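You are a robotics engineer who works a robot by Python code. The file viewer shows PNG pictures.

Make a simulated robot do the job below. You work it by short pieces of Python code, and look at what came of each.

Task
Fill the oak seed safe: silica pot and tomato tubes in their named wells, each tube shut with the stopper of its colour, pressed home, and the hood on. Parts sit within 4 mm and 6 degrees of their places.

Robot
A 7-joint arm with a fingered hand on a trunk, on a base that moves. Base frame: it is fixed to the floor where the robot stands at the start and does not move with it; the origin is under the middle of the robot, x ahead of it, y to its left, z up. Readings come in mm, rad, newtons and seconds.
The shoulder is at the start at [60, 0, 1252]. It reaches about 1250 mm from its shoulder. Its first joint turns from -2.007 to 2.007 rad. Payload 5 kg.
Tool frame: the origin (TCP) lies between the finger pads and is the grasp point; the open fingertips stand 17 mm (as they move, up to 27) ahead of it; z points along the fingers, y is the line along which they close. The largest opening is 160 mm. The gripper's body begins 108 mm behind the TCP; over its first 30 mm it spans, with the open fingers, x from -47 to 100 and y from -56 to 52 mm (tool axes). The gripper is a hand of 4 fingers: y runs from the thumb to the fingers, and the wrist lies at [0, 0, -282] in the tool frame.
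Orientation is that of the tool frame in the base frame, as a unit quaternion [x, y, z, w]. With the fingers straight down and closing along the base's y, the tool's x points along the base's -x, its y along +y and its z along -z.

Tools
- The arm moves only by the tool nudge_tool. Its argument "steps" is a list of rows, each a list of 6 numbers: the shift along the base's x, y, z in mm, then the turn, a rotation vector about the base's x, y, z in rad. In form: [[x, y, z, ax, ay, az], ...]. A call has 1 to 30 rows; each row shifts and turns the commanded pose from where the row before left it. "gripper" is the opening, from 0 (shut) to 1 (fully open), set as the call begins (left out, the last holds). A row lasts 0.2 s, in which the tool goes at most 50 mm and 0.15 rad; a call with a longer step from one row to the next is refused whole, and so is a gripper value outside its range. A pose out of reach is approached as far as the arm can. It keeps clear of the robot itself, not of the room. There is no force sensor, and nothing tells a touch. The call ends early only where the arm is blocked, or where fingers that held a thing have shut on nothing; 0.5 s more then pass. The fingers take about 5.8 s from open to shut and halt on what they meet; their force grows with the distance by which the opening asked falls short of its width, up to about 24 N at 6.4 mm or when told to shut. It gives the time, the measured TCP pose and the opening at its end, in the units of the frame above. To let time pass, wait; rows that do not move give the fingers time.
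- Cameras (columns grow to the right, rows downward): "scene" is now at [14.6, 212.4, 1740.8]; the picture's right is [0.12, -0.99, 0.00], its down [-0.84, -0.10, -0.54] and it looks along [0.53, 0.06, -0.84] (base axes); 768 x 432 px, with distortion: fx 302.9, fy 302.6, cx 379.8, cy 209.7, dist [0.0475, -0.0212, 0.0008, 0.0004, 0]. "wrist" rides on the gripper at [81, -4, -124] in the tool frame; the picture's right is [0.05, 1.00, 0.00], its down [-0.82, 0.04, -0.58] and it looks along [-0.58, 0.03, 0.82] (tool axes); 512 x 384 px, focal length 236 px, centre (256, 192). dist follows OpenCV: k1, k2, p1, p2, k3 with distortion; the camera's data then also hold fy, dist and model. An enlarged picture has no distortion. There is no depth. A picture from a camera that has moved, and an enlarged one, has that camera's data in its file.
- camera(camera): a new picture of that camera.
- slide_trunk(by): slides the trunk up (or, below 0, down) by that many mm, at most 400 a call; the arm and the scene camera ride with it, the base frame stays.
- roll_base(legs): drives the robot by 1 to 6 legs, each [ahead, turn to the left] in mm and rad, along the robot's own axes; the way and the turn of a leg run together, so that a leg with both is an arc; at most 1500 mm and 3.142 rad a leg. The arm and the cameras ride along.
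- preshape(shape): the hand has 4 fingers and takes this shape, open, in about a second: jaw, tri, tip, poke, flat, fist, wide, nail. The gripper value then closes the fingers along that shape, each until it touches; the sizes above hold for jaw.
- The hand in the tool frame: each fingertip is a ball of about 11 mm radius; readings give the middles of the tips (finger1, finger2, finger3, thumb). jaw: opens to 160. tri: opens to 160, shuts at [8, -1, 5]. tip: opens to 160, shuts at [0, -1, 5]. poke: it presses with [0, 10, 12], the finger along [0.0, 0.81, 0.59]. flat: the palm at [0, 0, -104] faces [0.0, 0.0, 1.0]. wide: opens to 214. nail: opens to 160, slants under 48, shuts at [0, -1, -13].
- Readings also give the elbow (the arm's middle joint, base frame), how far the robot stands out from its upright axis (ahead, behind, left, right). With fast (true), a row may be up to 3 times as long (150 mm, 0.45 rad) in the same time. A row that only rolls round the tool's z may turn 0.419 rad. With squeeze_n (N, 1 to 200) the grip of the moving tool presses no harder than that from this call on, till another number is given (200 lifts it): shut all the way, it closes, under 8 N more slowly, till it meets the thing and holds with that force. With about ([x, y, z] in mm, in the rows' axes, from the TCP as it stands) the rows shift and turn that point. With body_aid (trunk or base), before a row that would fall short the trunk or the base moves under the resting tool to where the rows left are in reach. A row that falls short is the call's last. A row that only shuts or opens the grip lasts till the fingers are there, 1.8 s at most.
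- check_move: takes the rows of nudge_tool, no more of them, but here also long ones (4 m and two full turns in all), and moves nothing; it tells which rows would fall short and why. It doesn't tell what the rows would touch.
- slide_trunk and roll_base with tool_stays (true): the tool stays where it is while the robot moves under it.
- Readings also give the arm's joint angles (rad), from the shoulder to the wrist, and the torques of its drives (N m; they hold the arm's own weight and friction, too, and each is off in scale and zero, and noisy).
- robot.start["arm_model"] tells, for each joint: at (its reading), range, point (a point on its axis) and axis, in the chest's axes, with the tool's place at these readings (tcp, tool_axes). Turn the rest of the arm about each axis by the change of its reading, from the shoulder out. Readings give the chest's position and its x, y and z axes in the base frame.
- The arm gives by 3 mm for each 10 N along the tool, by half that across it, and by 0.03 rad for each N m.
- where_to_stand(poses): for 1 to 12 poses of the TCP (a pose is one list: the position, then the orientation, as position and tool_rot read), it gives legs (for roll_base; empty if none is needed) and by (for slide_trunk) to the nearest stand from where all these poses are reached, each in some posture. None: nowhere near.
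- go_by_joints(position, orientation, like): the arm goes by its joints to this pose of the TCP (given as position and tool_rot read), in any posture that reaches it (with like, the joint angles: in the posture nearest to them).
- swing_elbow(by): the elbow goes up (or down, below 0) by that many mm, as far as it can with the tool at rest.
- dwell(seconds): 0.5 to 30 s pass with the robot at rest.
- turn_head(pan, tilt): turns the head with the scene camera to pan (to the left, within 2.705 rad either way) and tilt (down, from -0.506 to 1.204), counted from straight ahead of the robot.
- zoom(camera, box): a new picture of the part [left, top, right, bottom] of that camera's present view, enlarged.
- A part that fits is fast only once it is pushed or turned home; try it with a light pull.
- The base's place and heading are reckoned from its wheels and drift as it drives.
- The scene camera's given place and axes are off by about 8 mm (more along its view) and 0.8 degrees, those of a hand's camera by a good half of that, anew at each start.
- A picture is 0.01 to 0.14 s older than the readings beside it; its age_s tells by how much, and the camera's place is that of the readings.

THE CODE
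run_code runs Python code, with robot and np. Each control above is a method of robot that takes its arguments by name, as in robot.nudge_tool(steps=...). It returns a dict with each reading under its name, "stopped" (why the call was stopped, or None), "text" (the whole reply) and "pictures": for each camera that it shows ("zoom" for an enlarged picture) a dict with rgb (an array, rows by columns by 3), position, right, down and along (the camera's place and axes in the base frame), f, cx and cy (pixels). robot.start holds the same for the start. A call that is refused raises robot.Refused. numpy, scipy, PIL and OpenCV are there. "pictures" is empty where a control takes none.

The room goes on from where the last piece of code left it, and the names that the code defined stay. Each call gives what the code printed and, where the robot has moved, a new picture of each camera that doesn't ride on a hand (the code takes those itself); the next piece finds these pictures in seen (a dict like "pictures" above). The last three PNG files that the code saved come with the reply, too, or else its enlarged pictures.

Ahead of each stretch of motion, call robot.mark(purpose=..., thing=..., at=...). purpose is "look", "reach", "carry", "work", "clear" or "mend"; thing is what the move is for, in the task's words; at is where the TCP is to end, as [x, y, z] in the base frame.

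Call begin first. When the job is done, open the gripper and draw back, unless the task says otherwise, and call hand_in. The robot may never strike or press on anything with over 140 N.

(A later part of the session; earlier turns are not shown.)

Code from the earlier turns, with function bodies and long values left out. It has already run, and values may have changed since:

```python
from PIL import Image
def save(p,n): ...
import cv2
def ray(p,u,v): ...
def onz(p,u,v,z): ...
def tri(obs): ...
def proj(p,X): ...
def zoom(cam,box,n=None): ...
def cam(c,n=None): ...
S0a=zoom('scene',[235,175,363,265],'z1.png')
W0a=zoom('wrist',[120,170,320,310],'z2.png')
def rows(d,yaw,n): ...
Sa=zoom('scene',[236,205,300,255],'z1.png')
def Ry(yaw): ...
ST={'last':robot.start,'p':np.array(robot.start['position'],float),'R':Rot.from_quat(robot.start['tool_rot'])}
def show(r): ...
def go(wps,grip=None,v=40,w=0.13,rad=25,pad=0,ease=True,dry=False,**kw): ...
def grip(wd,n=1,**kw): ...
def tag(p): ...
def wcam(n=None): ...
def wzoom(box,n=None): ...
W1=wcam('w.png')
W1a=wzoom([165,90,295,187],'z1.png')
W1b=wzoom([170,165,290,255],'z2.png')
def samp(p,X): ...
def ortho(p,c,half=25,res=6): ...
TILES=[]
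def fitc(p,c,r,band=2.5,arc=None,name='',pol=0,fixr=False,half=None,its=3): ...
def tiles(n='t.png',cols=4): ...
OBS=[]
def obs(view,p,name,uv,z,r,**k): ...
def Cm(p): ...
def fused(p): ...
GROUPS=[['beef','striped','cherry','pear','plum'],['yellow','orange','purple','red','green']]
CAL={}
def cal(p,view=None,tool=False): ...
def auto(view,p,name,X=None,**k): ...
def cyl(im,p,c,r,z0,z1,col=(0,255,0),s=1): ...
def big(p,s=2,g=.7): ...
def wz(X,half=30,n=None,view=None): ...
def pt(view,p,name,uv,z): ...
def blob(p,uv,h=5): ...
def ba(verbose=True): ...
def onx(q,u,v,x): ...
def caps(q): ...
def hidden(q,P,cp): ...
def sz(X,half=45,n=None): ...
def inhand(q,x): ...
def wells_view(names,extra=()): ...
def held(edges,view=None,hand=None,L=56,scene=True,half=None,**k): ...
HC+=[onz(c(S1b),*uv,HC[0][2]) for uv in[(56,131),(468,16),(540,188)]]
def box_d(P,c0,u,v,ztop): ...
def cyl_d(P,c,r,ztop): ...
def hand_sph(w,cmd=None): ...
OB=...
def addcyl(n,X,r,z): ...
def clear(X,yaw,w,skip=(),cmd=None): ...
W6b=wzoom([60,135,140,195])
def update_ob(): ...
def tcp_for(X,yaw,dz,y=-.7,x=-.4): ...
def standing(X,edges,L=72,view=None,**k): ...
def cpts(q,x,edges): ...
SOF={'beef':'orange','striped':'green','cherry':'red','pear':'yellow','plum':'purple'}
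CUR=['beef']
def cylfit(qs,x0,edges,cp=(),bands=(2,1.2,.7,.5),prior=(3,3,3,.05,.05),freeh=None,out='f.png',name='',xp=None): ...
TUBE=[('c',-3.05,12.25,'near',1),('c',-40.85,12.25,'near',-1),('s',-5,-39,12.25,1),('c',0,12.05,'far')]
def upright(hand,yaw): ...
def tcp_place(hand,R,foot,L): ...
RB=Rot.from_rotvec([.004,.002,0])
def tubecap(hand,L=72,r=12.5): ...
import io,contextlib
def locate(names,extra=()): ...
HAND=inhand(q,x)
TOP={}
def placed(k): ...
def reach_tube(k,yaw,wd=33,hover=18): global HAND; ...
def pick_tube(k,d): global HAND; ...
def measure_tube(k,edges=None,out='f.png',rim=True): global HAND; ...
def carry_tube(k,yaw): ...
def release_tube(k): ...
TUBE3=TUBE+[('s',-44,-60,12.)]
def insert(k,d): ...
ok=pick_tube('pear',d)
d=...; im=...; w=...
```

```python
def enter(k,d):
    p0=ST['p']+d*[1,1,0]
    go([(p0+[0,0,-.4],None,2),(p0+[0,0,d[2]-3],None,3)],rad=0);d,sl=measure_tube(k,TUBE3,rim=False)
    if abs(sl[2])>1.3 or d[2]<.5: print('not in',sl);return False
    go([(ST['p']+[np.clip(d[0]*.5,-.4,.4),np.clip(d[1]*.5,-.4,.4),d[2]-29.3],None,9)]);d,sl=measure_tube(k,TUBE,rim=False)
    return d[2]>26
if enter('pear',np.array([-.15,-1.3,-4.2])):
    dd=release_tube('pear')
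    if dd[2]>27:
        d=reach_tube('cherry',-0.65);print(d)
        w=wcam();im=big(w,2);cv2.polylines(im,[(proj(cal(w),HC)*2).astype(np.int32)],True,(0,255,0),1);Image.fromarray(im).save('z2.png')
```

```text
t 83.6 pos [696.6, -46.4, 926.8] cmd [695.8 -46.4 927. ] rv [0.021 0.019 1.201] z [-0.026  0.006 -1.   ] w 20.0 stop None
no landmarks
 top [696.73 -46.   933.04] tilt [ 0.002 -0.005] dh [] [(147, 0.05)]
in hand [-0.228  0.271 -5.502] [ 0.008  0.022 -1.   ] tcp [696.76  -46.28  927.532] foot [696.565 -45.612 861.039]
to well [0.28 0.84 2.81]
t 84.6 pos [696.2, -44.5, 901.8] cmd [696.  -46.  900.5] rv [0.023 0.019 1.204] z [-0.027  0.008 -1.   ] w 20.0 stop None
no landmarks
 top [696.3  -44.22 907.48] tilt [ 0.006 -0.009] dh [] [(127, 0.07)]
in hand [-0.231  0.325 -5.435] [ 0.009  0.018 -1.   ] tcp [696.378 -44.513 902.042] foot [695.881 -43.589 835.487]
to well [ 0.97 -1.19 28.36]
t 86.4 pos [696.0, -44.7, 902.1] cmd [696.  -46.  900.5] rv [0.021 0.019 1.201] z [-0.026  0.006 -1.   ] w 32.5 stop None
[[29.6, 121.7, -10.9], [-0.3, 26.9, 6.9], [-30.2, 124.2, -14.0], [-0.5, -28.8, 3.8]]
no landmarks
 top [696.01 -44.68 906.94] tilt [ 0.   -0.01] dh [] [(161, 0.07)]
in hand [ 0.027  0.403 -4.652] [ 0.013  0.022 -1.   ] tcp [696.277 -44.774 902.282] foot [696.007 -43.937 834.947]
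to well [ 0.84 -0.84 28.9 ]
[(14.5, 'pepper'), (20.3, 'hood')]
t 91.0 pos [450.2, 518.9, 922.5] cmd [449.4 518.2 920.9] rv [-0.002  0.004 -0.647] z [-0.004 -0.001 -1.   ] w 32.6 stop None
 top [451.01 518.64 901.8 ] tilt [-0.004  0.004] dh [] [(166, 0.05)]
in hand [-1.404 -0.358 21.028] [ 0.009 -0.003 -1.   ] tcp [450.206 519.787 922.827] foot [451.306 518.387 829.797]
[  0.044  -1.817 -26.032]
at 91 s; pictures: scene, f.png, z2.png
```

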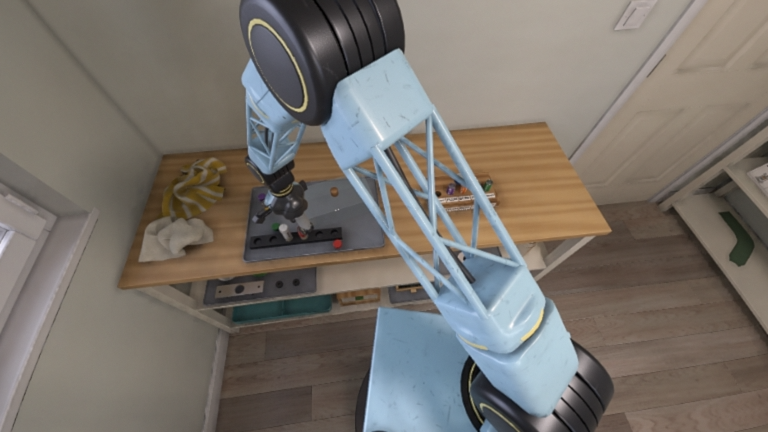

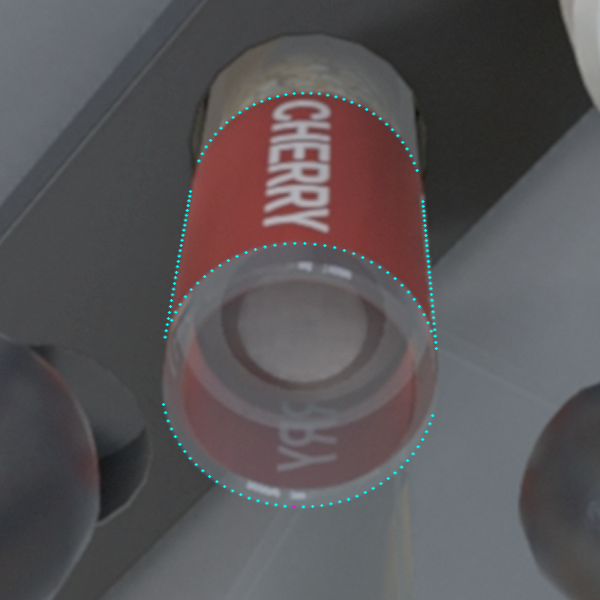

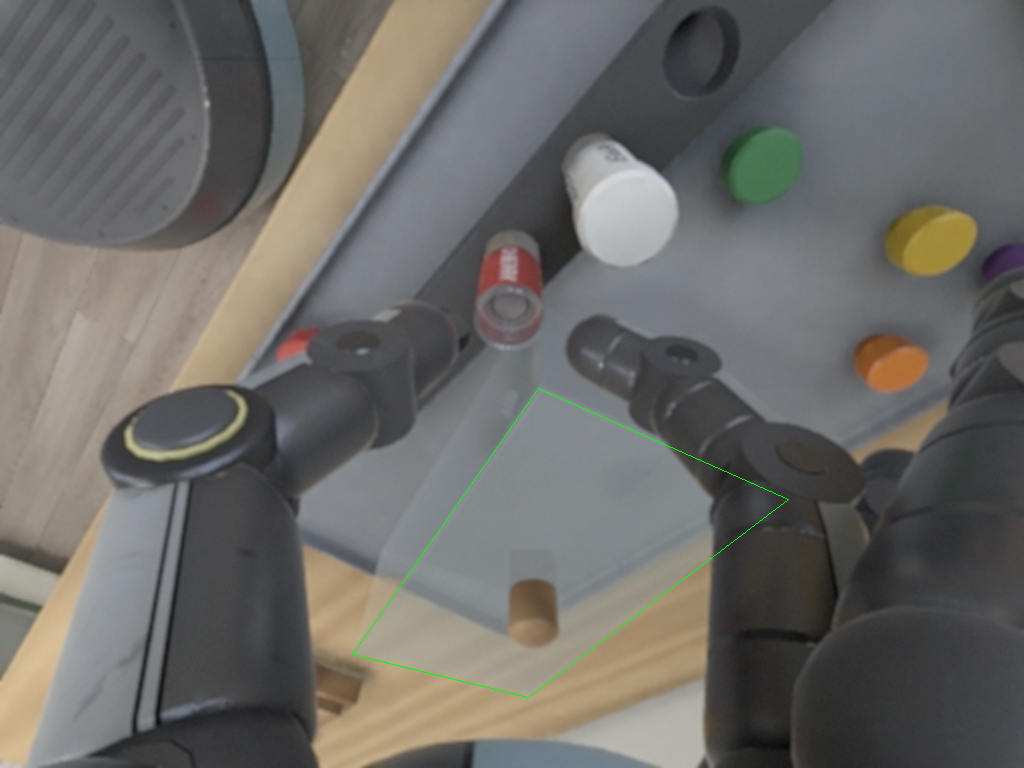

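```python
v=wells_view(['green','yellow','orange','pepper']);TILES.clear();ba(['w_cherry','red'])
ok=pick_tube('cherry',d);print(ok)
if ok:
    h0=HAND;d=carry_tube('cherry',-0.7);print(HAND[0]-h0[0])
```

```text
W28 green [468.79 626.27 851.17] r 13.46 inl 1.0
W28 yellow [539.43 676.71 851.87] r 13.51 inl 1.0
W28 orange [597.78 651.5  851.54] r 13.42 inl 0.99
W28 pepper [433.15 571.2  915.71] r 13.41 inl 0.97
cost 22.2 wrist [-4.9  2.1 -0.1 -6.8 -8.9 -4.2] sd [0.6 0.5 1.2 1.8 1.5 1.5] scene [-0.6  0.5  2.9  2.9 -2.3 -5.5] f [ 1.  -0.2]
W28 [-0.3  0.1  0.2  0.6 -0.4  0.1]
W3 [ 0. -0.  0. -0. -0. -0.]
W4 [ 0.3 -0.4  0.3 -0.5 -0.3  0. ]
red [435.64 402.83 849.35  13.49] [0.7 0.7 1.4]
w_cherry [664.9   82.91 864.27  12.66] [0.5 0.6 1.4]
t 92.0 pos [449.9, 517.7, 898.3] cmd [449.5 516.3 895.9] rv [-0.002  0.004 -0.647] z [-0.004 -0.001 -1.   ] w 32.6 stop None
 top [450.36 518.1  902.97] tilt [-0.004  0.003] dh [] [(166, 0.08)]
in hand [-0.212  0.34  -4.869] [ 0.008 -0.004 -1.   ] tcp [449.957 517.954 898.104] foot [450.637 517.886 830.972]
t 93.6 pos [449.9, 517.7, 898.2] cmd [449.5 516.3 895.9] rv [-0.002  0.004 -0.647] z [-0.004 -0.001 -1.   ] w 18.8 stop None
[[30.5, 112.1, -3.6], [0.3, 18.8, 6.4], [-30.4, 110.7, -2.9], [0.1, -21.9, 3.9]]
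t 95.0 pos [451.0, 518.1, 956.7] cmd [449.5 516.3 955.9] rv [ 0.     0.004 -0.647] z [-0.004  0.001 -1.   ] w 18.8 stop None
 top [451.29 519.11 961.99] tilt [0.008 0.015] dh [] [(134, 0.06)]
in hand [-0.309  0.393 -5.302] [ 0.006  0.015 -1.   ] tcp [450.785 518.99  956.687] foot [450.701 518.062 889.997]
 top [451.21 519.15 962.19] tilt [0.01  0.014] dh [] [(223, 0.04)]
in hand [-0.218  0.371 -5.501] [ 0.005  0.015 -1.   ] tcp [450.785 518.99  956.687] foot [450.51  518.139 890.196]
True
[664.526  82.85  937.765] [(11.2, 'p_plum'), (47.8, 'p_beef')]
t 98.7 pos [666.0, 85.6, 939.6] cmd [663.3  82.9 937.3] rv [ 0.014  0.    -0.7  ] z [ 0.005  0.013 -1.   ] w 18.3 stop None
no landmarks
 top [665.94  85.96 945.04] tilt [0.003 0.004] dh [] [(226, 0.05)]
in hand [-0.109  0.494 -5.688] [ 0.007  0.018 -1.   ] tcp [665.551  85.739 939.342] foot [665.698  85.699 873.037]
to well [-0.8  -2.79 -8.77]
rim [665.2   82.43 864.27] r 12.66 inl 0.98
by rim [-0.49 -3.27 -8.77]
[ 0.108  0.123 -0.187]
at 99 s; pictures: scene, z1.png, f.png, t.png
```

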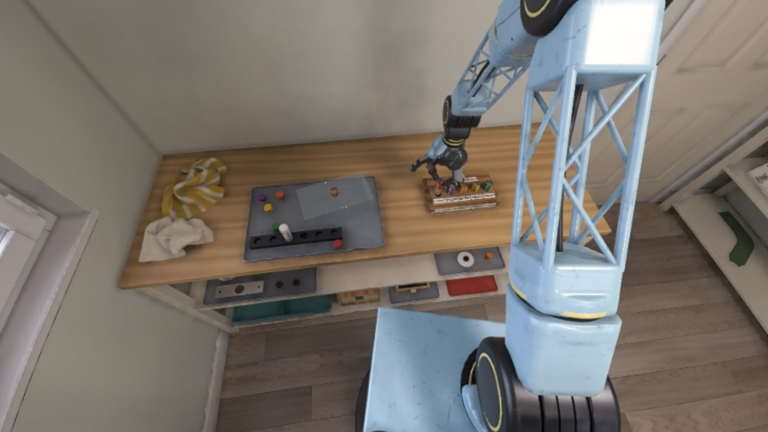

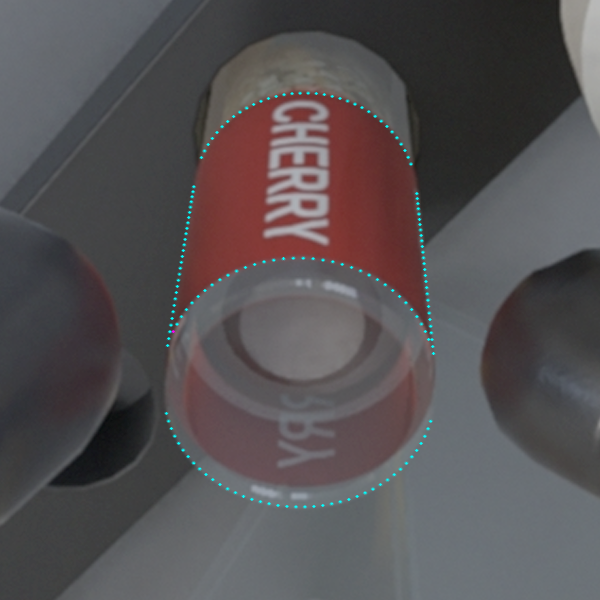

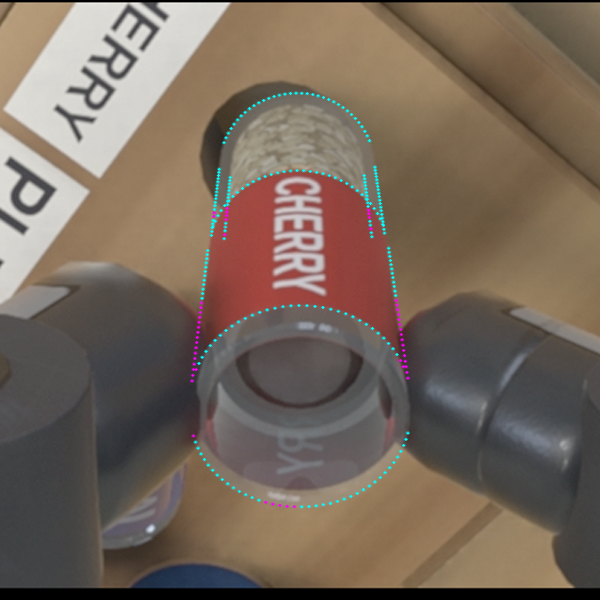

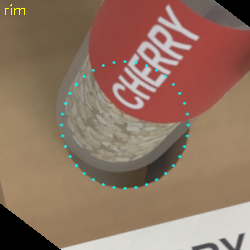

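```python
go([(ST['p']+d*[.6,.8,1]+[0,0,4.8],None,4)]);d,sl=measure_tube('cherry',TUBE3)
if np.linalg.norm(d[:2])<2 and np.abs(sl).max()<1.3:
    if enter('cherry',d*[.85,.85,1]): release_tube('cherry')
p=sz([690,0,890],75);Image.fromarray(big(p,2)).save('z2.png')
```

```text
t 99.5 pos [665.1, 80.9, 933.7] cmd [663.   80.2 933.3] rv [ 0.014  0.    -0.7  ] z [ 0.005  0.013 -1.   ] w 18.3 stop None
no landmarks
 top [665.08  81.93 939.63] tilt [-0.     0.003] dh [] [(152, 0.04)]
in hand [-0.182  0.451 -5.532] [ 0.009  0.016 -1.   ] tcp [664.672  81.787 934.098] foot [665.091  81.733 867.635]
to well [-0.19  1.18 -3.37]
rim [665.18  82.37 864.27] r 12.66 inl 1.0
by rim [ 0.09  0.64 -3.37]
t 100.5 pos [665.6, 81.5, 926.8] cmd [663.1  80.8 926.9] rv [ 0.014  0.    -0.7  ] z [ 0.005  0.013 -1.   ] w 18.3 stop None
no landmarks
 top [665.78  82.36 932.91] tilt [-0.     0.003] dh [] [(150, 0.06)]
in hand [-0.19   0.434 -5.534] [ 0.009  0.016 -1.   ] tcp [665.372  82.231 927.372] foot [665.808  82.125 860.91 ]
to well [-0.91  0.79  3.36]
t 101.4 pos [665.0, 81.6, 901.7] cmd [662.7  81.2 901. ] rv [ 0.014  0.    -0.7  ] z [ 0.005  0.013 -1.   ] w 18.3 stop None
no landmarks
 top [665.07  82.15 907.98] tilt [-0.003  0.004] dh [] [(127, 0.05)]
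in hand [ 0.072  0.405 -6.038] [ 0.012  0.015 -1.   ] tcp [664.883  81.889 901.933] foot [665.279  81.854 835.976]
to well [-0.38  1.06 28.29]
t 103.2 pos [664.9, 81.6, 902.1] cmd [662.7  81.2 901. ] rv [ 0.014  0.    -0.7  ] z [ 0.005  0.013 -1.   ] w 32.6 stop None
[[29.6, 117.4, -9.3], [-0.6, 26.5, 7.2], [-29.7, 123.4, -14.1], [0.5, -29.6, 3.6]]
no landmarks
 top [665.62  82.97 906.92] tilt [-0.006  0.004] dh [] [(163, 0.07)]
in hand [ 0.072  1.431 -4.595] [ 0.014  0.013 -1.   ] tcp [664.765  81.895 902.302] foot [666.044  82.665 834.919]
to well [-1.15  0.25 29.35]
at 103 s; pictures: scene, t.png, f.png, z2.png
```

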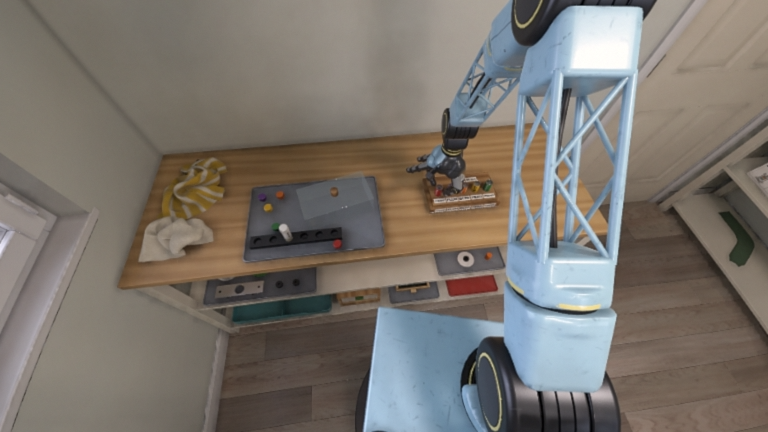

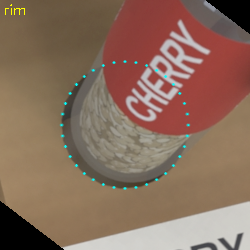

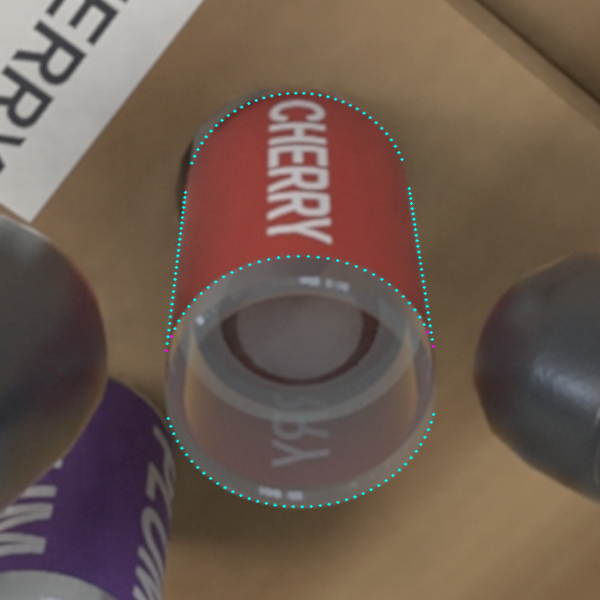

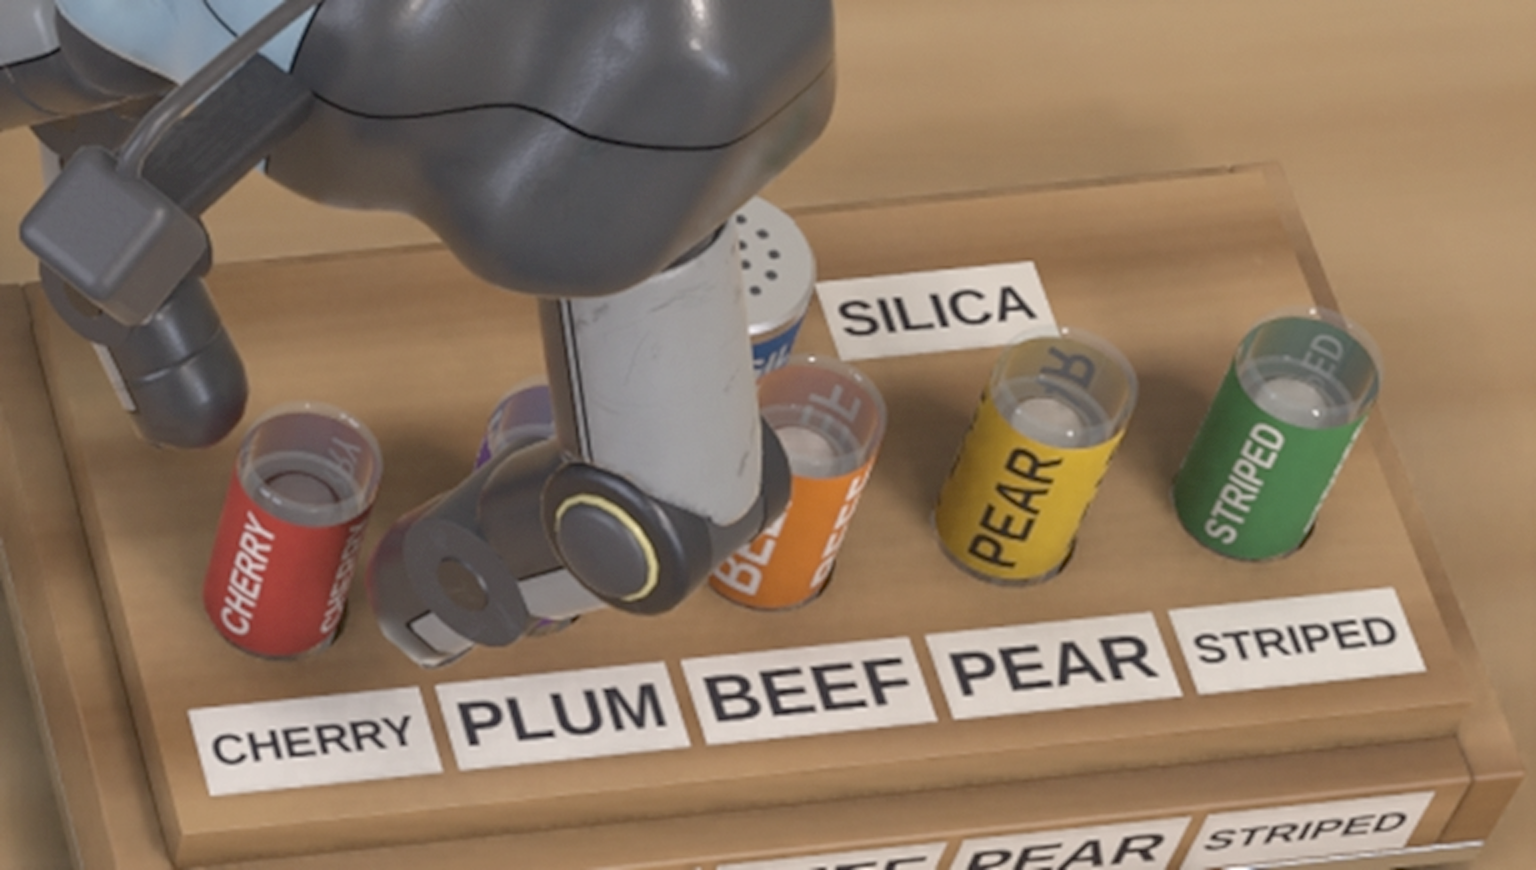

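```python
c=cal
St=zoom('scene',[230,168,400,268],'z1.png')
P2={o[2]:c(o[1],'W2') for o in OBS if o[0]=='W2'};P28={o[2]:c(o[1],'W28') for o in OBS if o[0]=='W28'}
CUR[0]='orange';X=CAL['X']['orange']
STOP=[('c',0,12.3,'near'),('c',0,12.3,'far',1),('c',-1.2,13.5,'near'),('c',-13,13.5,'near'),('s',-2,-12,13.5,1)]
x=cylfit([P2['orange'],c(W6b,'W06'),P28['orange']],[X[0],X[1],X[2]+1,0,0],STOP,prior=(.2,.2,.01,.0001,.0001),freeh=[1,1,1,2,.1],bands=(1,.7,.5))
ims=[]
for q in(P2['orange'],P2['purple'],c(W6b,'W06')):
    X=CAL['X']['purple' if q is P2['purple'] else 'orange'];im=big(q,1.3,.5);cyl(im,q,X,9,827.5,827.5,s=1.3);ims.append(im)
Image.fromarray(np.hstack(ims)).save('z2.png')
print('rim',tri([(c(S0a),119,411),(c(W0a,'W0'),435,46),(c(W1,'W1'),283,51)]),tri([(c(S0a),160,64),(c(W1b,'W1'),433,325)]))
print('rack foot',tri([(c(Sa),239,388),(c(W1a,'W1'),398,7)]))
```

```text
top [604.03 646.98 850.36] tilt [ 0. -0.] dh [ 0.93  0.3   0.14  0.41 -0.01] [(157, 0.03), (154, 0.03), (158, 0.05)]
rim (array([345.364, 690.106, 835.95 ]), [2.0, 1.8, 1.5]) (array([626.977, 760.605, 835.765]), [0.7, 0.7])
rack foot (array([389.395, 683.499, 827.253]), [0.2, 0.2])
at 103 s; pictures: z1.png, f.png, z2.png
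```

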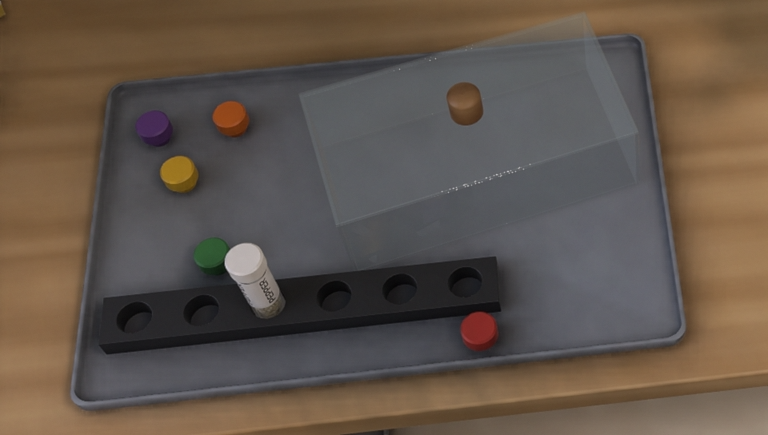

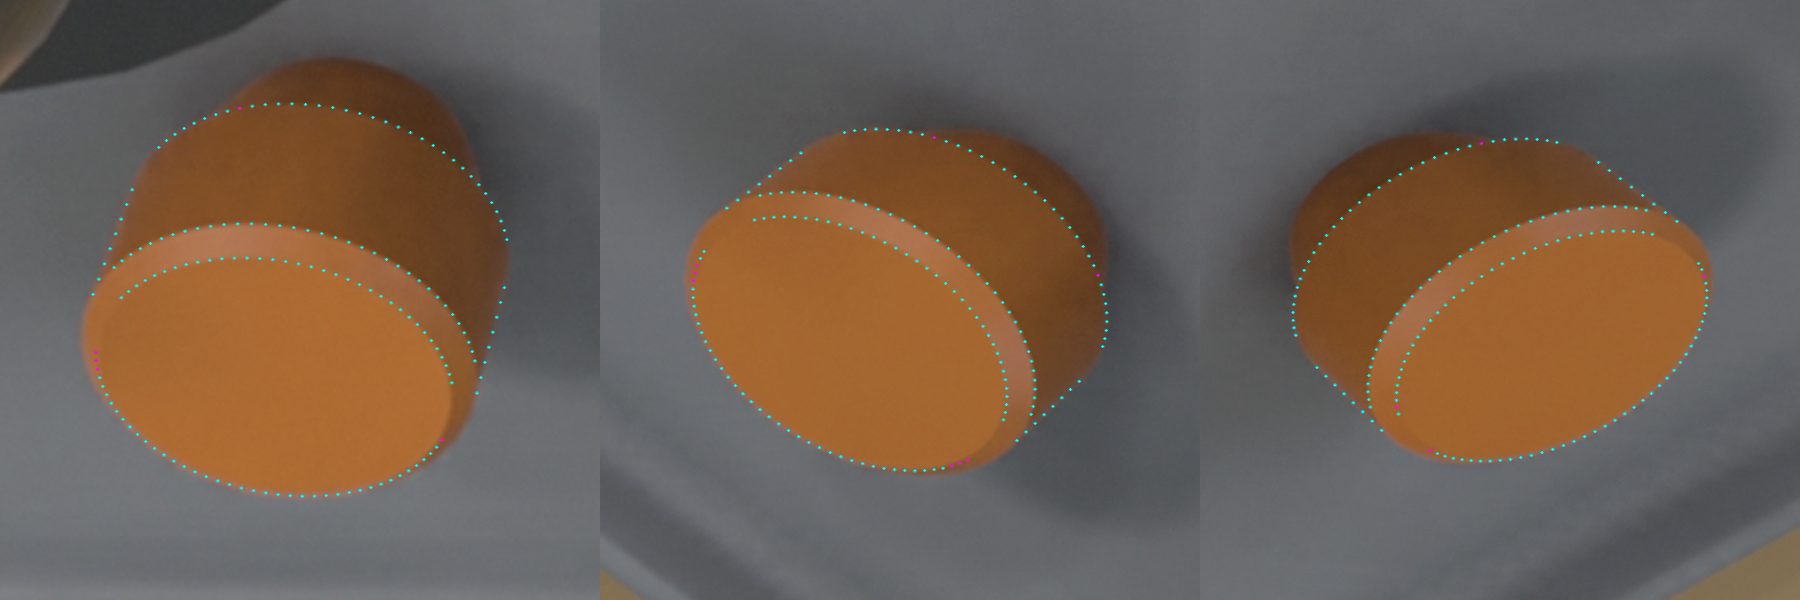

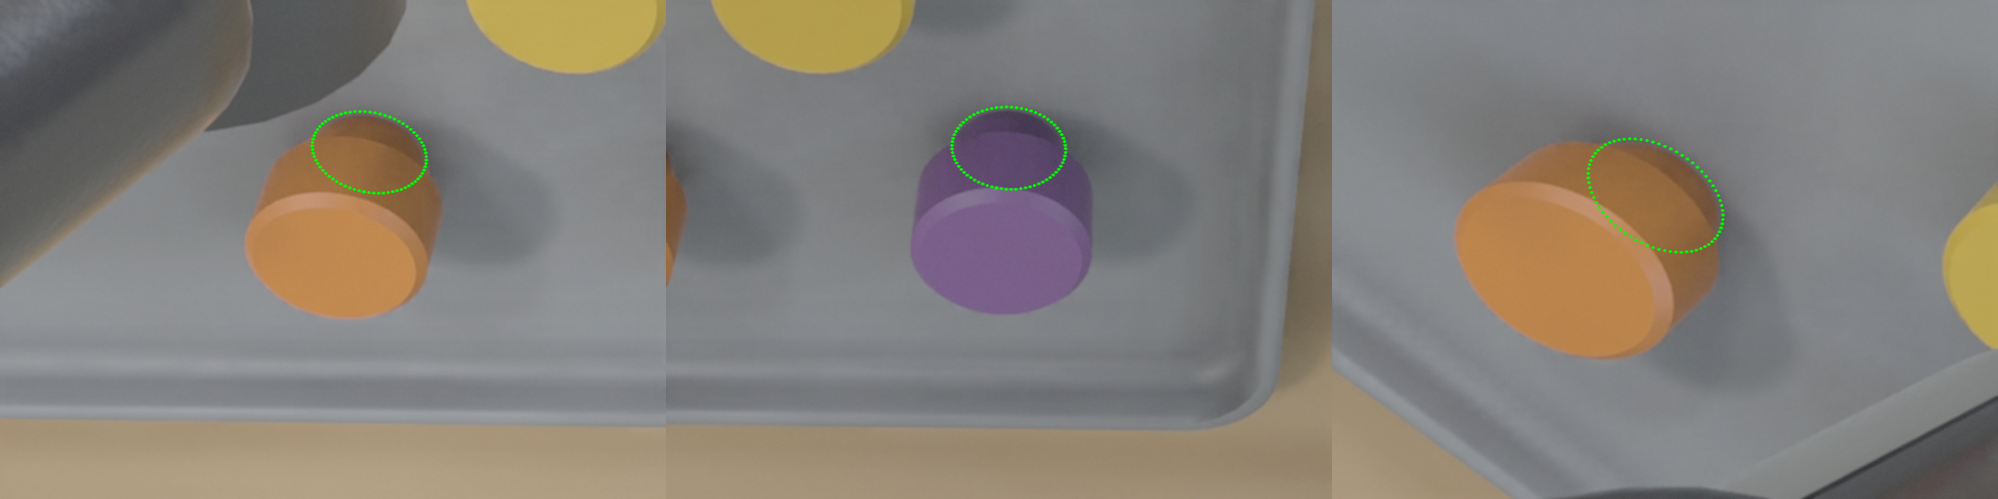

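```python
STOP=[('c',0,12.0,'near'),('c',0,12.15,'far',1),('c',-1.5,13.5,'near'),('c',-13,13.5,'near'),('s',-2,-12,13.5,1)]
q=c(St);TR=[onz(q,*uv,836) for uv in[(71,409),(110,84),(641,35),(686,337)]];print(np.array(TR))
def seg_d(P,a,b):
    t=((P-a)@(b-a)/((b-a)@(b-a))).clip(0,1);Q=a+t[:,None]*(b-a);D=P-Q;D[:,2]=D[:,2].clip(0);return np.linalg.norm(D,axis=1)
OB['rim']=lambda P:np.min([seg_d(P,TR[i]-[0,0,2],TR[(i+1)%4]-[0,0,2]) for i in range(4)],0)-3
Sc2=zoom('scene',[125,150,260,270],'z1.png')
qs=c(seen['scene']);CL=[onz(qs,*uv,835) for uv in[(226,165),(224,185),(222,200),(208,212),(203,220),(214,232),(213,242)]];print(np.array(CL))
OB['cloth']=lambda P:np.min([cyl_d(P,X+[-5,20,0],22,875) for X in CL],0)
for k in GROUPS[1]+['pepper']:addcyl(k,CAL['X'][k],13.5,CAL['X'][k][2]+1.5)
def clear(X,yaw,w,skip=(),cmd=None):
    S=hand_sph(w,cmd)
    S=np.vstack([S]+[[[sx,y,z,11]] for sx in(-30,30) for y,z in((123,-13),(110,-3),(103,0))])
    P=np.array(X)[:3]+Ry(yaw).apply(S[:,:3]+[0,1,0])
    return sorted([(round(float((f(P)-S[:,3]).min()),1),k) for k,f in OB.items() if k not in skip])[:2]
for k in GROUPS[1]:
    print(k,CAL['X'][k])
    for yaw in np.arange(-1.6,2.01,.2):
        cl=clear([*CAL['X'][k][:2],847.5],yaw,36,[k],0)
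        if cl[0][0]>-4:print('   ',round(yaw,1),cl)
```

```text
[[340.479 690.01  836.   ]
 [631.256 764.405 836.   ]
 [740.036 319.954 836.   ]
 [453.639 247.85  836.   ]]
[[723.514 900.502 835.   ]
 [629.157 870.002 835.   ]
 [563.451 850.469 835.   ]
 [508.722 877.934 835.   ]
 [475.583 880.918 835.   ]
 [435.13  824.69  835.   ]
 [398.983 812.419 835.   ]]
yellow [545.338 672.343 849.368  13.499]
    -1.4 [(-3.0, 'rim'), (3.9, 'purple')]
    -1.2 [(-3.6, 'rim'), (-3.1, 'purple')]
    -0.4 [(-1.5, 'rim'), (1.7, 'purple')]
    -0.2 [(-2.0, 'rim'), (9.4, 'purple')]
    -0.0 [(7.8, 'rim'), (17.0, 'purple')]
    0.2 [(16.0, 'rim'), (23.4, 'purple')]
    0.4 [(12.3, 'rim'), (19.7, 'orange')]
    0.6 [(2.8, 'rim'), (13.3, 'orange')]
    1.0 [(4.0, 'rim'), (4.4, 'orange')]
orange [604.049 646.937 849.36   13.489]
    -1.6 [(8.3, 'yellow'), (10.6, 'rim')]
    -1.4 [(9.7, 'rim'), (13.8, 'yellow')]
    -1.2 [(9.8, 'rim'), (20.2, 'yellow')]
    -1.0 [(11.1, 'rim'), (27.0, 'yellow')]
    -0.8 [(3.7, 'rim'), (25.7, 'hood')]
    -0.4 [(0.5, 'rim'), (4.3, 'hood')]
    -0.2 [(-3.0, 'hood'), (-2.9, 'rim')]
    0.2 [(-2.0, 'purple'), (-1.8, 'rim')]
    0.4 [(-2.9, 'rim'), (-1.5, 'purple')]
    0.6 [(-3.4, 'rim'), (2.7, 'purple')]
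    0.8 [(-1.7, 'rim'), (4.6, 'yellow')]
    1.0 [(-0.3, 'yellow'), (3.1, 'rim')]
    1.2 [(-1.5, 'yellow'), (10.5, 'rim')]
    1.4 [(-3.3, 'green'), (1.2, 'yellow')]
    1.6 [(-3.9, 'green'), (7.2, 'yellow')]
    1.8 [(5.1, 'green'), (11.4, 'rim')]
purple [587.002 707.47  849.347  13.488]
    -1.6 [(10.9, 'yellow'), (12.2, 'rim')]
    -1.4 [(4.5, 'yellow'), (11.2, 'rim')]
    -1.2 [(-0.9, 'yellow'), (11.4, 'rim')]
    -0.6 [(-2.2, 'yellow'), (11.1, 'rim')]
    -0.4 [(2.7, 'yellow'), (7.2, 'rim')]
    -0.2 [(4.5, 'rim'), (8.9, 'yellow')]
    -0.0 [(2.8, 'rim'), (5.2, 'orange')]
    0.2 [(2.0, 'rim'), (2.8, 'orange')]
    0.4 [(2.3, 'rim'), (3.1, 'orange')]
    0.6 [(3.5, 'rim'), (6.2, 'orange')]
    0.8 [(5.7, 'rim'), (11.3, 'orange')]
    1.0 [(-2.1, 'rim'), (17.5, 'orange')]
    1.2 [(0.9, 'rim'), (23.5, 'yellow')]
    1.4 [(11.1, 'rim'), (17.0, 'yellow')]
    1.6 [(-2.4, 'rim'), (9.4, 'yellow')]
    1.8 [(1.4, 'rim'), (1.7, 'yellow')]
red [435.638 402.83  849.348  13.492]
    0.6 [(-0.8, 'rim'), (3.4, 'rack')]
green [474.134 621.702 849.339  13.494]
at 103 s; pictures: z1.png
```

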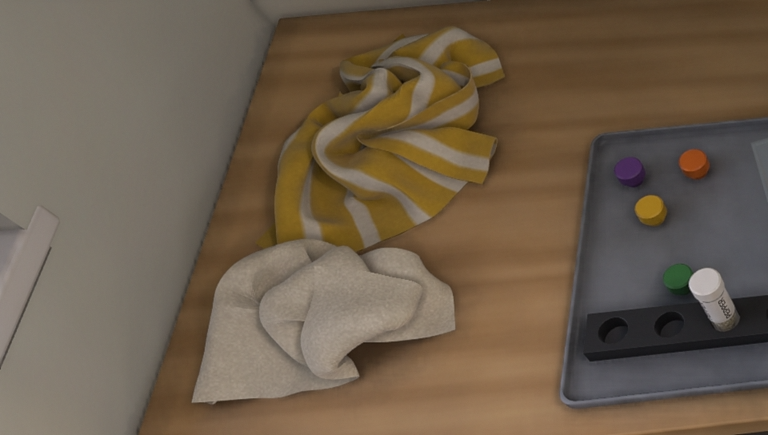

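```python
def clear2(X,R,w,skip=(),sp=((123,-13),(110,-3))):
    S=hand_sph(w,30)
    S=np.vstack([S]+[[[sx,y,z,11]] for sx in(-30,30) for y,z in sp])
    P=np.array(X)[:3]+R.apply(S[:,:3]+[0,1,-5])
    o=[(round(float((f(P)-S[:,3]).min()),1),k,int((f(P)-S[:,3]).argmin())) for k,f in OB.items() if k not in skip]
    return sorted(o)[:3]
for k in('red','green'):
    print(k)
    for yaw in np.arange(-3.3,1.2,.1):
        cl=clear2([*CAL['X'][k][:2],842.8],Ry(yaw),35,[k])
        if cl[0][0]>-3:print('   ',round(yaw,1),cl,clear2([*CAL['X'][k][:2],842.8],Ry(yaw),35,[k],((103,0),(94,5)))[0])
print(robot.check_move(steps=[[0,0,70,0,0,0],[-230,320,0,0,0,-2.1],[0,0,-125,0,0,0]])['text'])
```

```text
red
    -3.2 [(-0.4, 'rack', 21), (0.5, 'rim', 0), (40.4, 'hood', 39)] (-0.4, 'rack', 21)
    -3.1 [(2.5, 'rack', 21), (2.9, 'rim', 0), (45.8, 'hood', 39)] (2.5, 'rack', 21)
    -3.0 [(5.4, 'rack', 21), (5.5, 'rim', 0), (51.4, 'hood', 39)] (5.4, 'rack', 21)
    -2.9 [(5.6, 'rim', 81), (8.4, 'rack', 21), (57.2, 'hood', 39)] (-0.8, 'rim', 81)
    -2.8 [(2.8, 'rim', 81), (10.6, 'rack', 0), (59.2, 'hood', 75)] (-5.2, 'rim', 81)
    -2.7 [(3.3, 'rim', 20), (8.1, 'rack', 0), (51.3, 'hood', 75)] (-1.0, 'rim', 81)
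    -2.6 [(1.0, 'rim', 20), (5.6, 'rack', 0), (41.8, 'hood', 82)] (1.0, 'rim', 20)
    -2.5 [(-1.1, 'rim', 20), (3.1, 'rack', 0), (29.8, 'hood', 82)] (-1.1, 'rim', 20)
    -2.4 [(-2.8, 'rim', 20), (0.5, 'rack', 0), (18.3, 'hood', 82)] (-2.8, 'rim', 20)
    0.4 [(0.2, 'rack', 81), (4.4, 'rim', 0), (20.3, 'pepper', 80)] (-4.6, 'rack', 81)
    0.5 [(1.9, 'rim', 0), (5.7, 'rack', 20), (29.9, 'pepper', 80)] (1.9, 'rim', 0)
    0.6 [(-0.5, 'rim', 0), (3.2, 'rack', 20), (41.2, 'pepper', 80)] (-0.5, 'rim', 0)
    0.7 [(-2.5, 'rim', 0), (0.6, 'rack', 20), (53.3, 'pepper', 80)] (-2.9, 'rim', 81)
green
    -0.1 [(-1.1, 'pepper', 39), (3.6, 'rim', 81), (6.5, 'rack', 21)] (-5.2, 'rim', 83)
    0.0 [(2.8, 'rim', 81), (4.9, 'pepper', 39), (9.4, 'rack', 21)] (-5.2, 'rim', 83)
    0.1 [(3.8, 'rim', 81), (10.8, 'pepper', 38), (12.3, 'rack', 21)] (-5.2, 'rim', 83)
    0.2 [(5.6, 'rim', 81), (15.3, 'rack', 21), (16.3, 'pepper', 36)] (-4.7, 'rim', 83)
    0.3 [(5.6, 'rim', 83), (15.2, 'rack', 2), (21.3, 'hood', 39)] (-4.7, 'rim', 81)
    0.4 [(3.8, 'rim', 83), (11.9, 'rack', 3), (20.5, 'hood', 39)] (-5.2, 'rim', 81)
    0.5 [(2.8, 'rim', 83), (8.6, 'rack', 3), (20.2, 'hood', 39)] (-7.7, 'rack', 83)
    0.6 [(3.1, 'rack', 83), (3.6, 'rim', 83), (20.6, 'hood', 39)] (-12.5, 'rack', 83)
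    0.7 [(1.3, 'rack', 83), (6.9, 'rim', 83), (21.6, 'hood', 39)] (-9.3, 'rack', 83)
    0.8 [(-0.5, 'rack', 3), (6.1, 'rim', 81), (23.2, 'hood', 39)] (-4.8, 'rim', 81)
every row is in reach
fingertips at the last pose, as now bent (base frame): [[502.0, 301.0, 859.0], [443.0, 376.0, 841.0], [447.0, 275.0, 863.0], [424.0, 429.0, 843.0]]
at 103 s; pictures: scene
```

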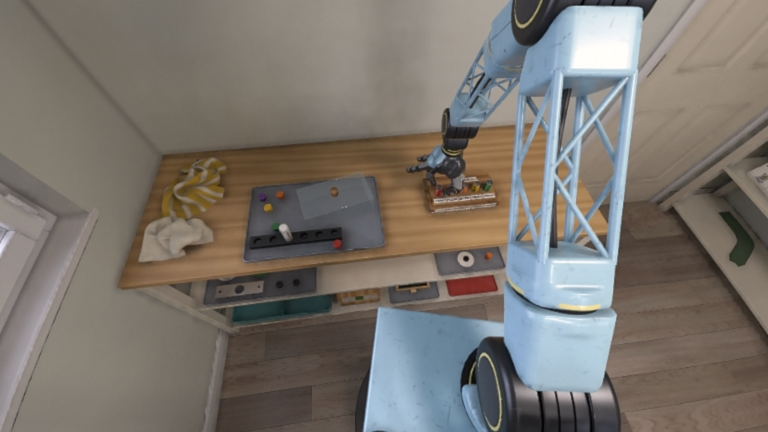

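```python
def reach_stop(k,yaw,wd=37,zh=872):
    CUR[0]=k;X=CAL['X'][k][:3]+[0,0,1.4];T=tcp_for(X,yaw,-3,y=1.0,x=-.2)
    robot.mark(purpose='reach',thing=k+' stopper',at=T.round(0).tolist())
    go([(ST['p']*[1,1,0]+[0,0,975],None),([T[0]-1,T[1],975],yaw,46),([T[0]-1,T[1],zh],yaw,30)],grip=wd,rad=30)
    x,foot,q=standing(X,STOP,L=23,scene=False,prior=(3,3,.3,.002,.002),bands=(3,2,1,.6));d=tcp_for(x,yaw,-3,y=1.0,x=-.2)-q['tcp'];print(d);return d
def pick_stop(k,d,sq=20):
    global HAND
    go([(ST['p']+d*[.9,.9,0]-[0,0,5],None,8),(ST['p']+d*[.9,.9,1]+[0,0,.3],None,12)],rad=4)
    x,foot,q=standing(CAL['X'][k][:3]+[0,0,1.4],STOP,L=23,scene=False,prior=(3,3,.5,.002,.002),out='z1.png');HAND=inhand(q,x)
    if abs(HAND[0][0])>1.8 or abs(HAND[0][1]-1)>2.2 or abs(HAND[0][2]+3)>1.8: print('off');return False
    return close_stop(k,sq)
TOF={v:k for k,v in SOF.items()}
def close_stop(k,sq=20):
    global HAND
    robot.nudge_tool(steps=[[0.]*6],gripper=13/160,squeeze_n=sq)
    robot.mark(purpose='carry',thing=k+' stopper',at=(TOP[TOF[k]]+[0,0,10]).round(0).tolist())
    r=go([(ST['p']+[0,0,20],None,11),(ST['p']+[0,0,45],None,25)],rad=0);del OB[k];print(r['fingertips'])
    HAND=(np.array([HAND[0][0],1.0,HAND[0][2]]),HAND[1])
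    x,foot,q=held(STOP,L=23,scene=False,prior=(3,3,1,.05,.05));HAND=inhand(q,x);return True
d=reach_stop('orange',-1.05)
w=wcam('w.png')
```

```text
t 107.5 pos [603.5, 649.5, 874.7] cmd [602.1 646.6 872. ] rv [-0.004  0.    -1.043] z [-0.002 -0.003 -1.   ] w 35.4 stop None
 top [604.23 647.29 851.  ] tilt [-0.  0.] dh [] [(155, 0.04)]
in hand [-2.465 -0.262 24.062] [-0.001 -0.002 -1.   ] tcp [603.228 649.605 875.062] foot [604.233 647.285 828.004]
[  0.03   -2.635 -27.058]
at 108 s; pictures: scene, f.png, w.png
```

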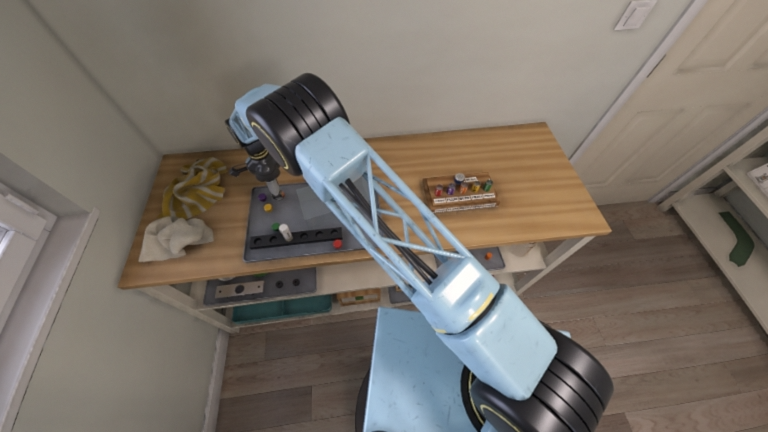

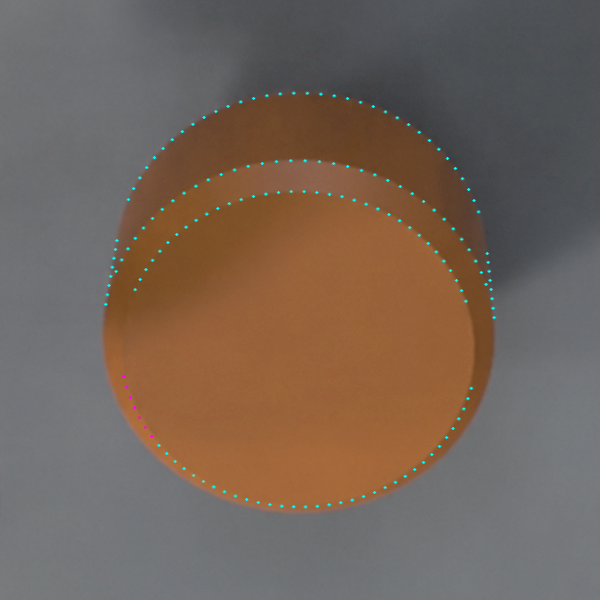

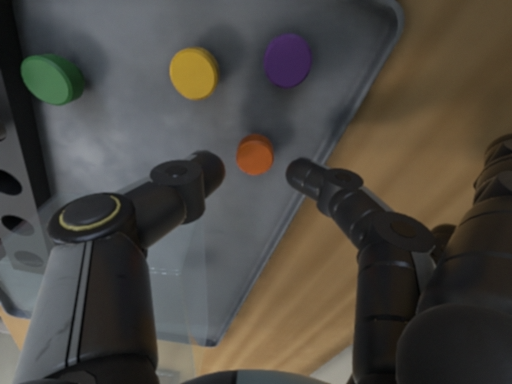

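```python
STOP=[('c',0,12.0,'near'),('c',-1.5,13.5,'far',1),('c',-1.5,13.5,'near'),('c',-13,13.5,'near'),('s',-2,-12,13.5,1)]
ok=pick_stop('orange',d+[0,0,.6]);print(ok)
p=sz(ST['p'],35);Image.fromarray(big(p,1.3)).save('z2.png')
```

```text
t 108.5 pos [603.7, 645.0, 846.7] cmd [602.1 644.2 845.8] rv [-0.004  0.    -1.043] z [-0.002 -0.003 -1.   ] w 35.4 stop None
 top [604.7  646.8  850.45] tilt [0. 0.] dh [] [(162, 0.02)]
in hand [ 0.018  1.678 -3.348] [-0.    -0.002 -1.   ] tcp [603.256 645.938 847.105] foot [604.7   646.803 827.449]
t 111.2 pos [603.0, 644.4, 892.9] cmd [602.1 644.2 890.8] rv [-0.002  0.    -1.043] z [-0.001 -0.002 -1.   ] w 22.1 stop None
[[29.3, 95.6, 3.2], [0.8, 20.1, 5.4], [-29.9, 95.0, 3.7], [-0.9, -23.9, 3.0]]
 top [602.71 644.44 896.37] tilt [0.011 0.012] dh [] [(138, 0.02)]
in hand [-0.412 -0.051 -3.986] [ 0.005  0.015 -1.   ] tcp [602.546 644.819 892.388] foot [602.457 644.156 873.377]
True
at 111 s; pictures: scene, z1.png, f.png, z2.png
```

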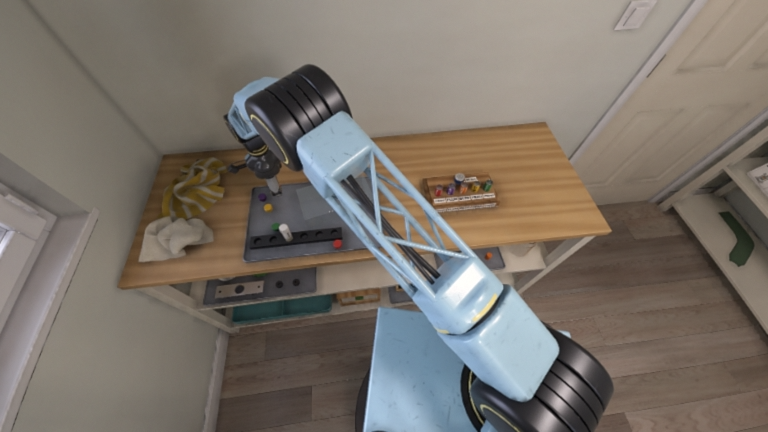

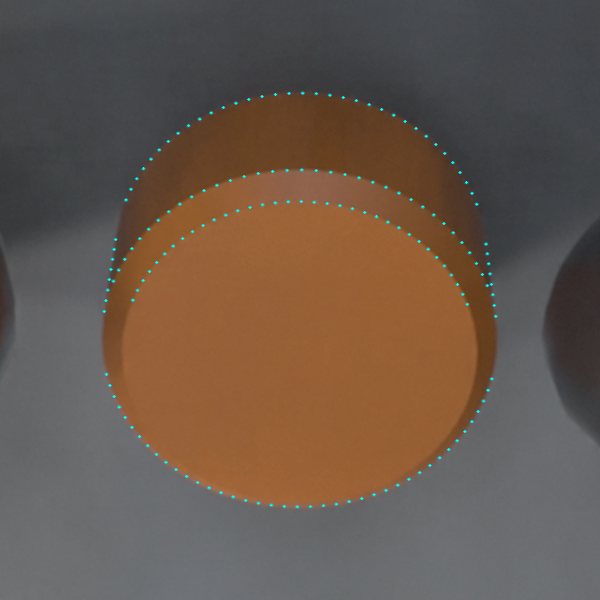

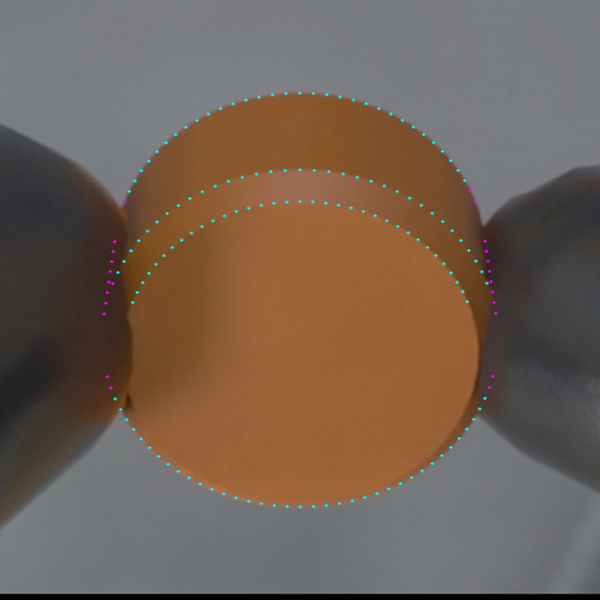

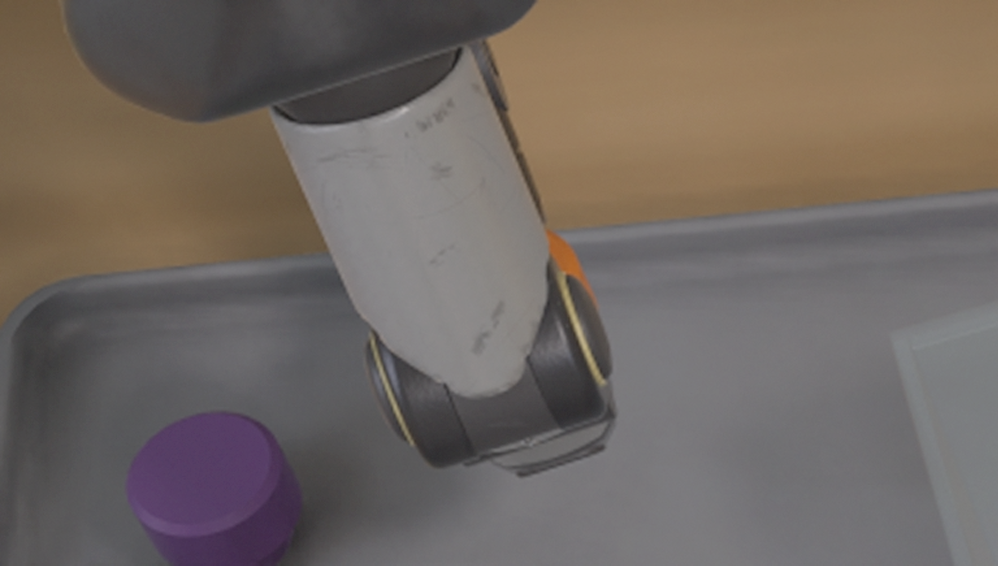

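```python
for k in TOP: TOP[k]=np.r_[CAL['X']['w_'+k][:2],907.0]
TUBEL=[('c',-3.05,12.25,'near',1),('c',-40.85,12.25,'near',-1),('s',-6,-39,12.25,1)]
def measure_stop(k,scene=True,zfree=.7):
    global HAND
    w=cal(wcam());top=w['tcp']+w['R'].apply(HAND[0]);a=w['R'].apply(HAND[1]);T=TOP[TOF[k]]
    q=cal(wz((top+T-[0,0,30])/2,30));cp=caps(q)
    with contextlib.redirect_stdout(io.StringIO()) as f:
        xs=cylfit([q],[*top,a[0]/a[2],a[1]/a[2]],STOP,cp,prior=(3,3,1,.05,.05),out='a.tmp.png')
        xt=cylfit([q],[*T,0,0],TUBEL,cp,prior=(2,2,zfree,.015,.015),out='b.tmp.png',bands=(1.5,1,.6,.4))
        ims=['a','b']
        if scene:
            s=cal(sz(T-[0,0,8],40))
            ys=cylfit([s],xs,STOP,cp,prior=(3,3,.05,.003,.003),out='c.tmp.png');yt=cylfit([s],xt,TUBEL,cp,prior=(3,3,.05,.01,.01),out='d.tmp.png');ims+=['c','d']
    import os
    Image.fromarray(np.hstack([np.array(Image.open(i+'.tmp.png').resize((480,480))) for i in ims])).save('f.png')
    for i in ims:os.remove(i+'.tmp.png')
    h0=HAND;HAND=inhand(q,xs);foot=xs[:3]-np.r_[xs[3:5],1]*23;d=xt[:3]-foot
    print('stopper',xs.round(3),'tube',xt.round(3),'tcp-cmd',(q['tcp']-ST['p']).round(1));print('  hand',HAND[0].round(2),HAND[1].round(3),'to mouth',d.round(2),'top over rim',round(xs[2]-xt[2],2))
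    if scene: print('  scene: to mouth',(yt[:3]-ys[:3]+np.r_[ys[3:5],1]*23).round(2),'tube',yt.round(3))
    return d,xs,xt
def carry_stop(k,yaw):
    W=TOP[TOF[k]];R=upright((HAND[0],HAND[1]*[.8,.8,1]),yaw);T=tcp_place(HAND,R,W+[0,0,4],23);print(T,clear(W+[0,0,8],yaw,37,['p_'+TOF[k]],cmd=0))
    go([(ST['p']*[1,1,0]+[0,0,980],None),([T[0],T[1],980],RB*R,45),(T-[1.3,.7,.5],None,25)],rad=30)
    return measure_stop(k)
d,xs,xt=carry_stop('orange',-0.72)
```

```text
[685.881  -1.999 930.017] [(12.8, 'p_pear'), (13.7, 'p_plum')]
t 115.7 pos [687.3, -2.5, 931.1] cmd [684.6  -2.7 929.5] rv [ 0.012  0.002 -0.722] z [ 0.002  0.012 -1.   ] w 22.1 stop None
stopper [687.473  -2.334 935.005   0.013  -0.009] tube [686.653  -1.975 906.377  -0.006   0.004] tcp-cmd [2.6 0.7 1.6]
  hand [-0.43 -0.   -3.87] [-0.008  0.013 -1.   ] to mouth [-0.53  0.15 -5.63] top over rim 28.63
  scene: to mouth [-1.    0.12 -5.63] tube [685.478  -1.808 906.376  -0.002   0.005]
at 116 s; pictures: scene, f.png
```

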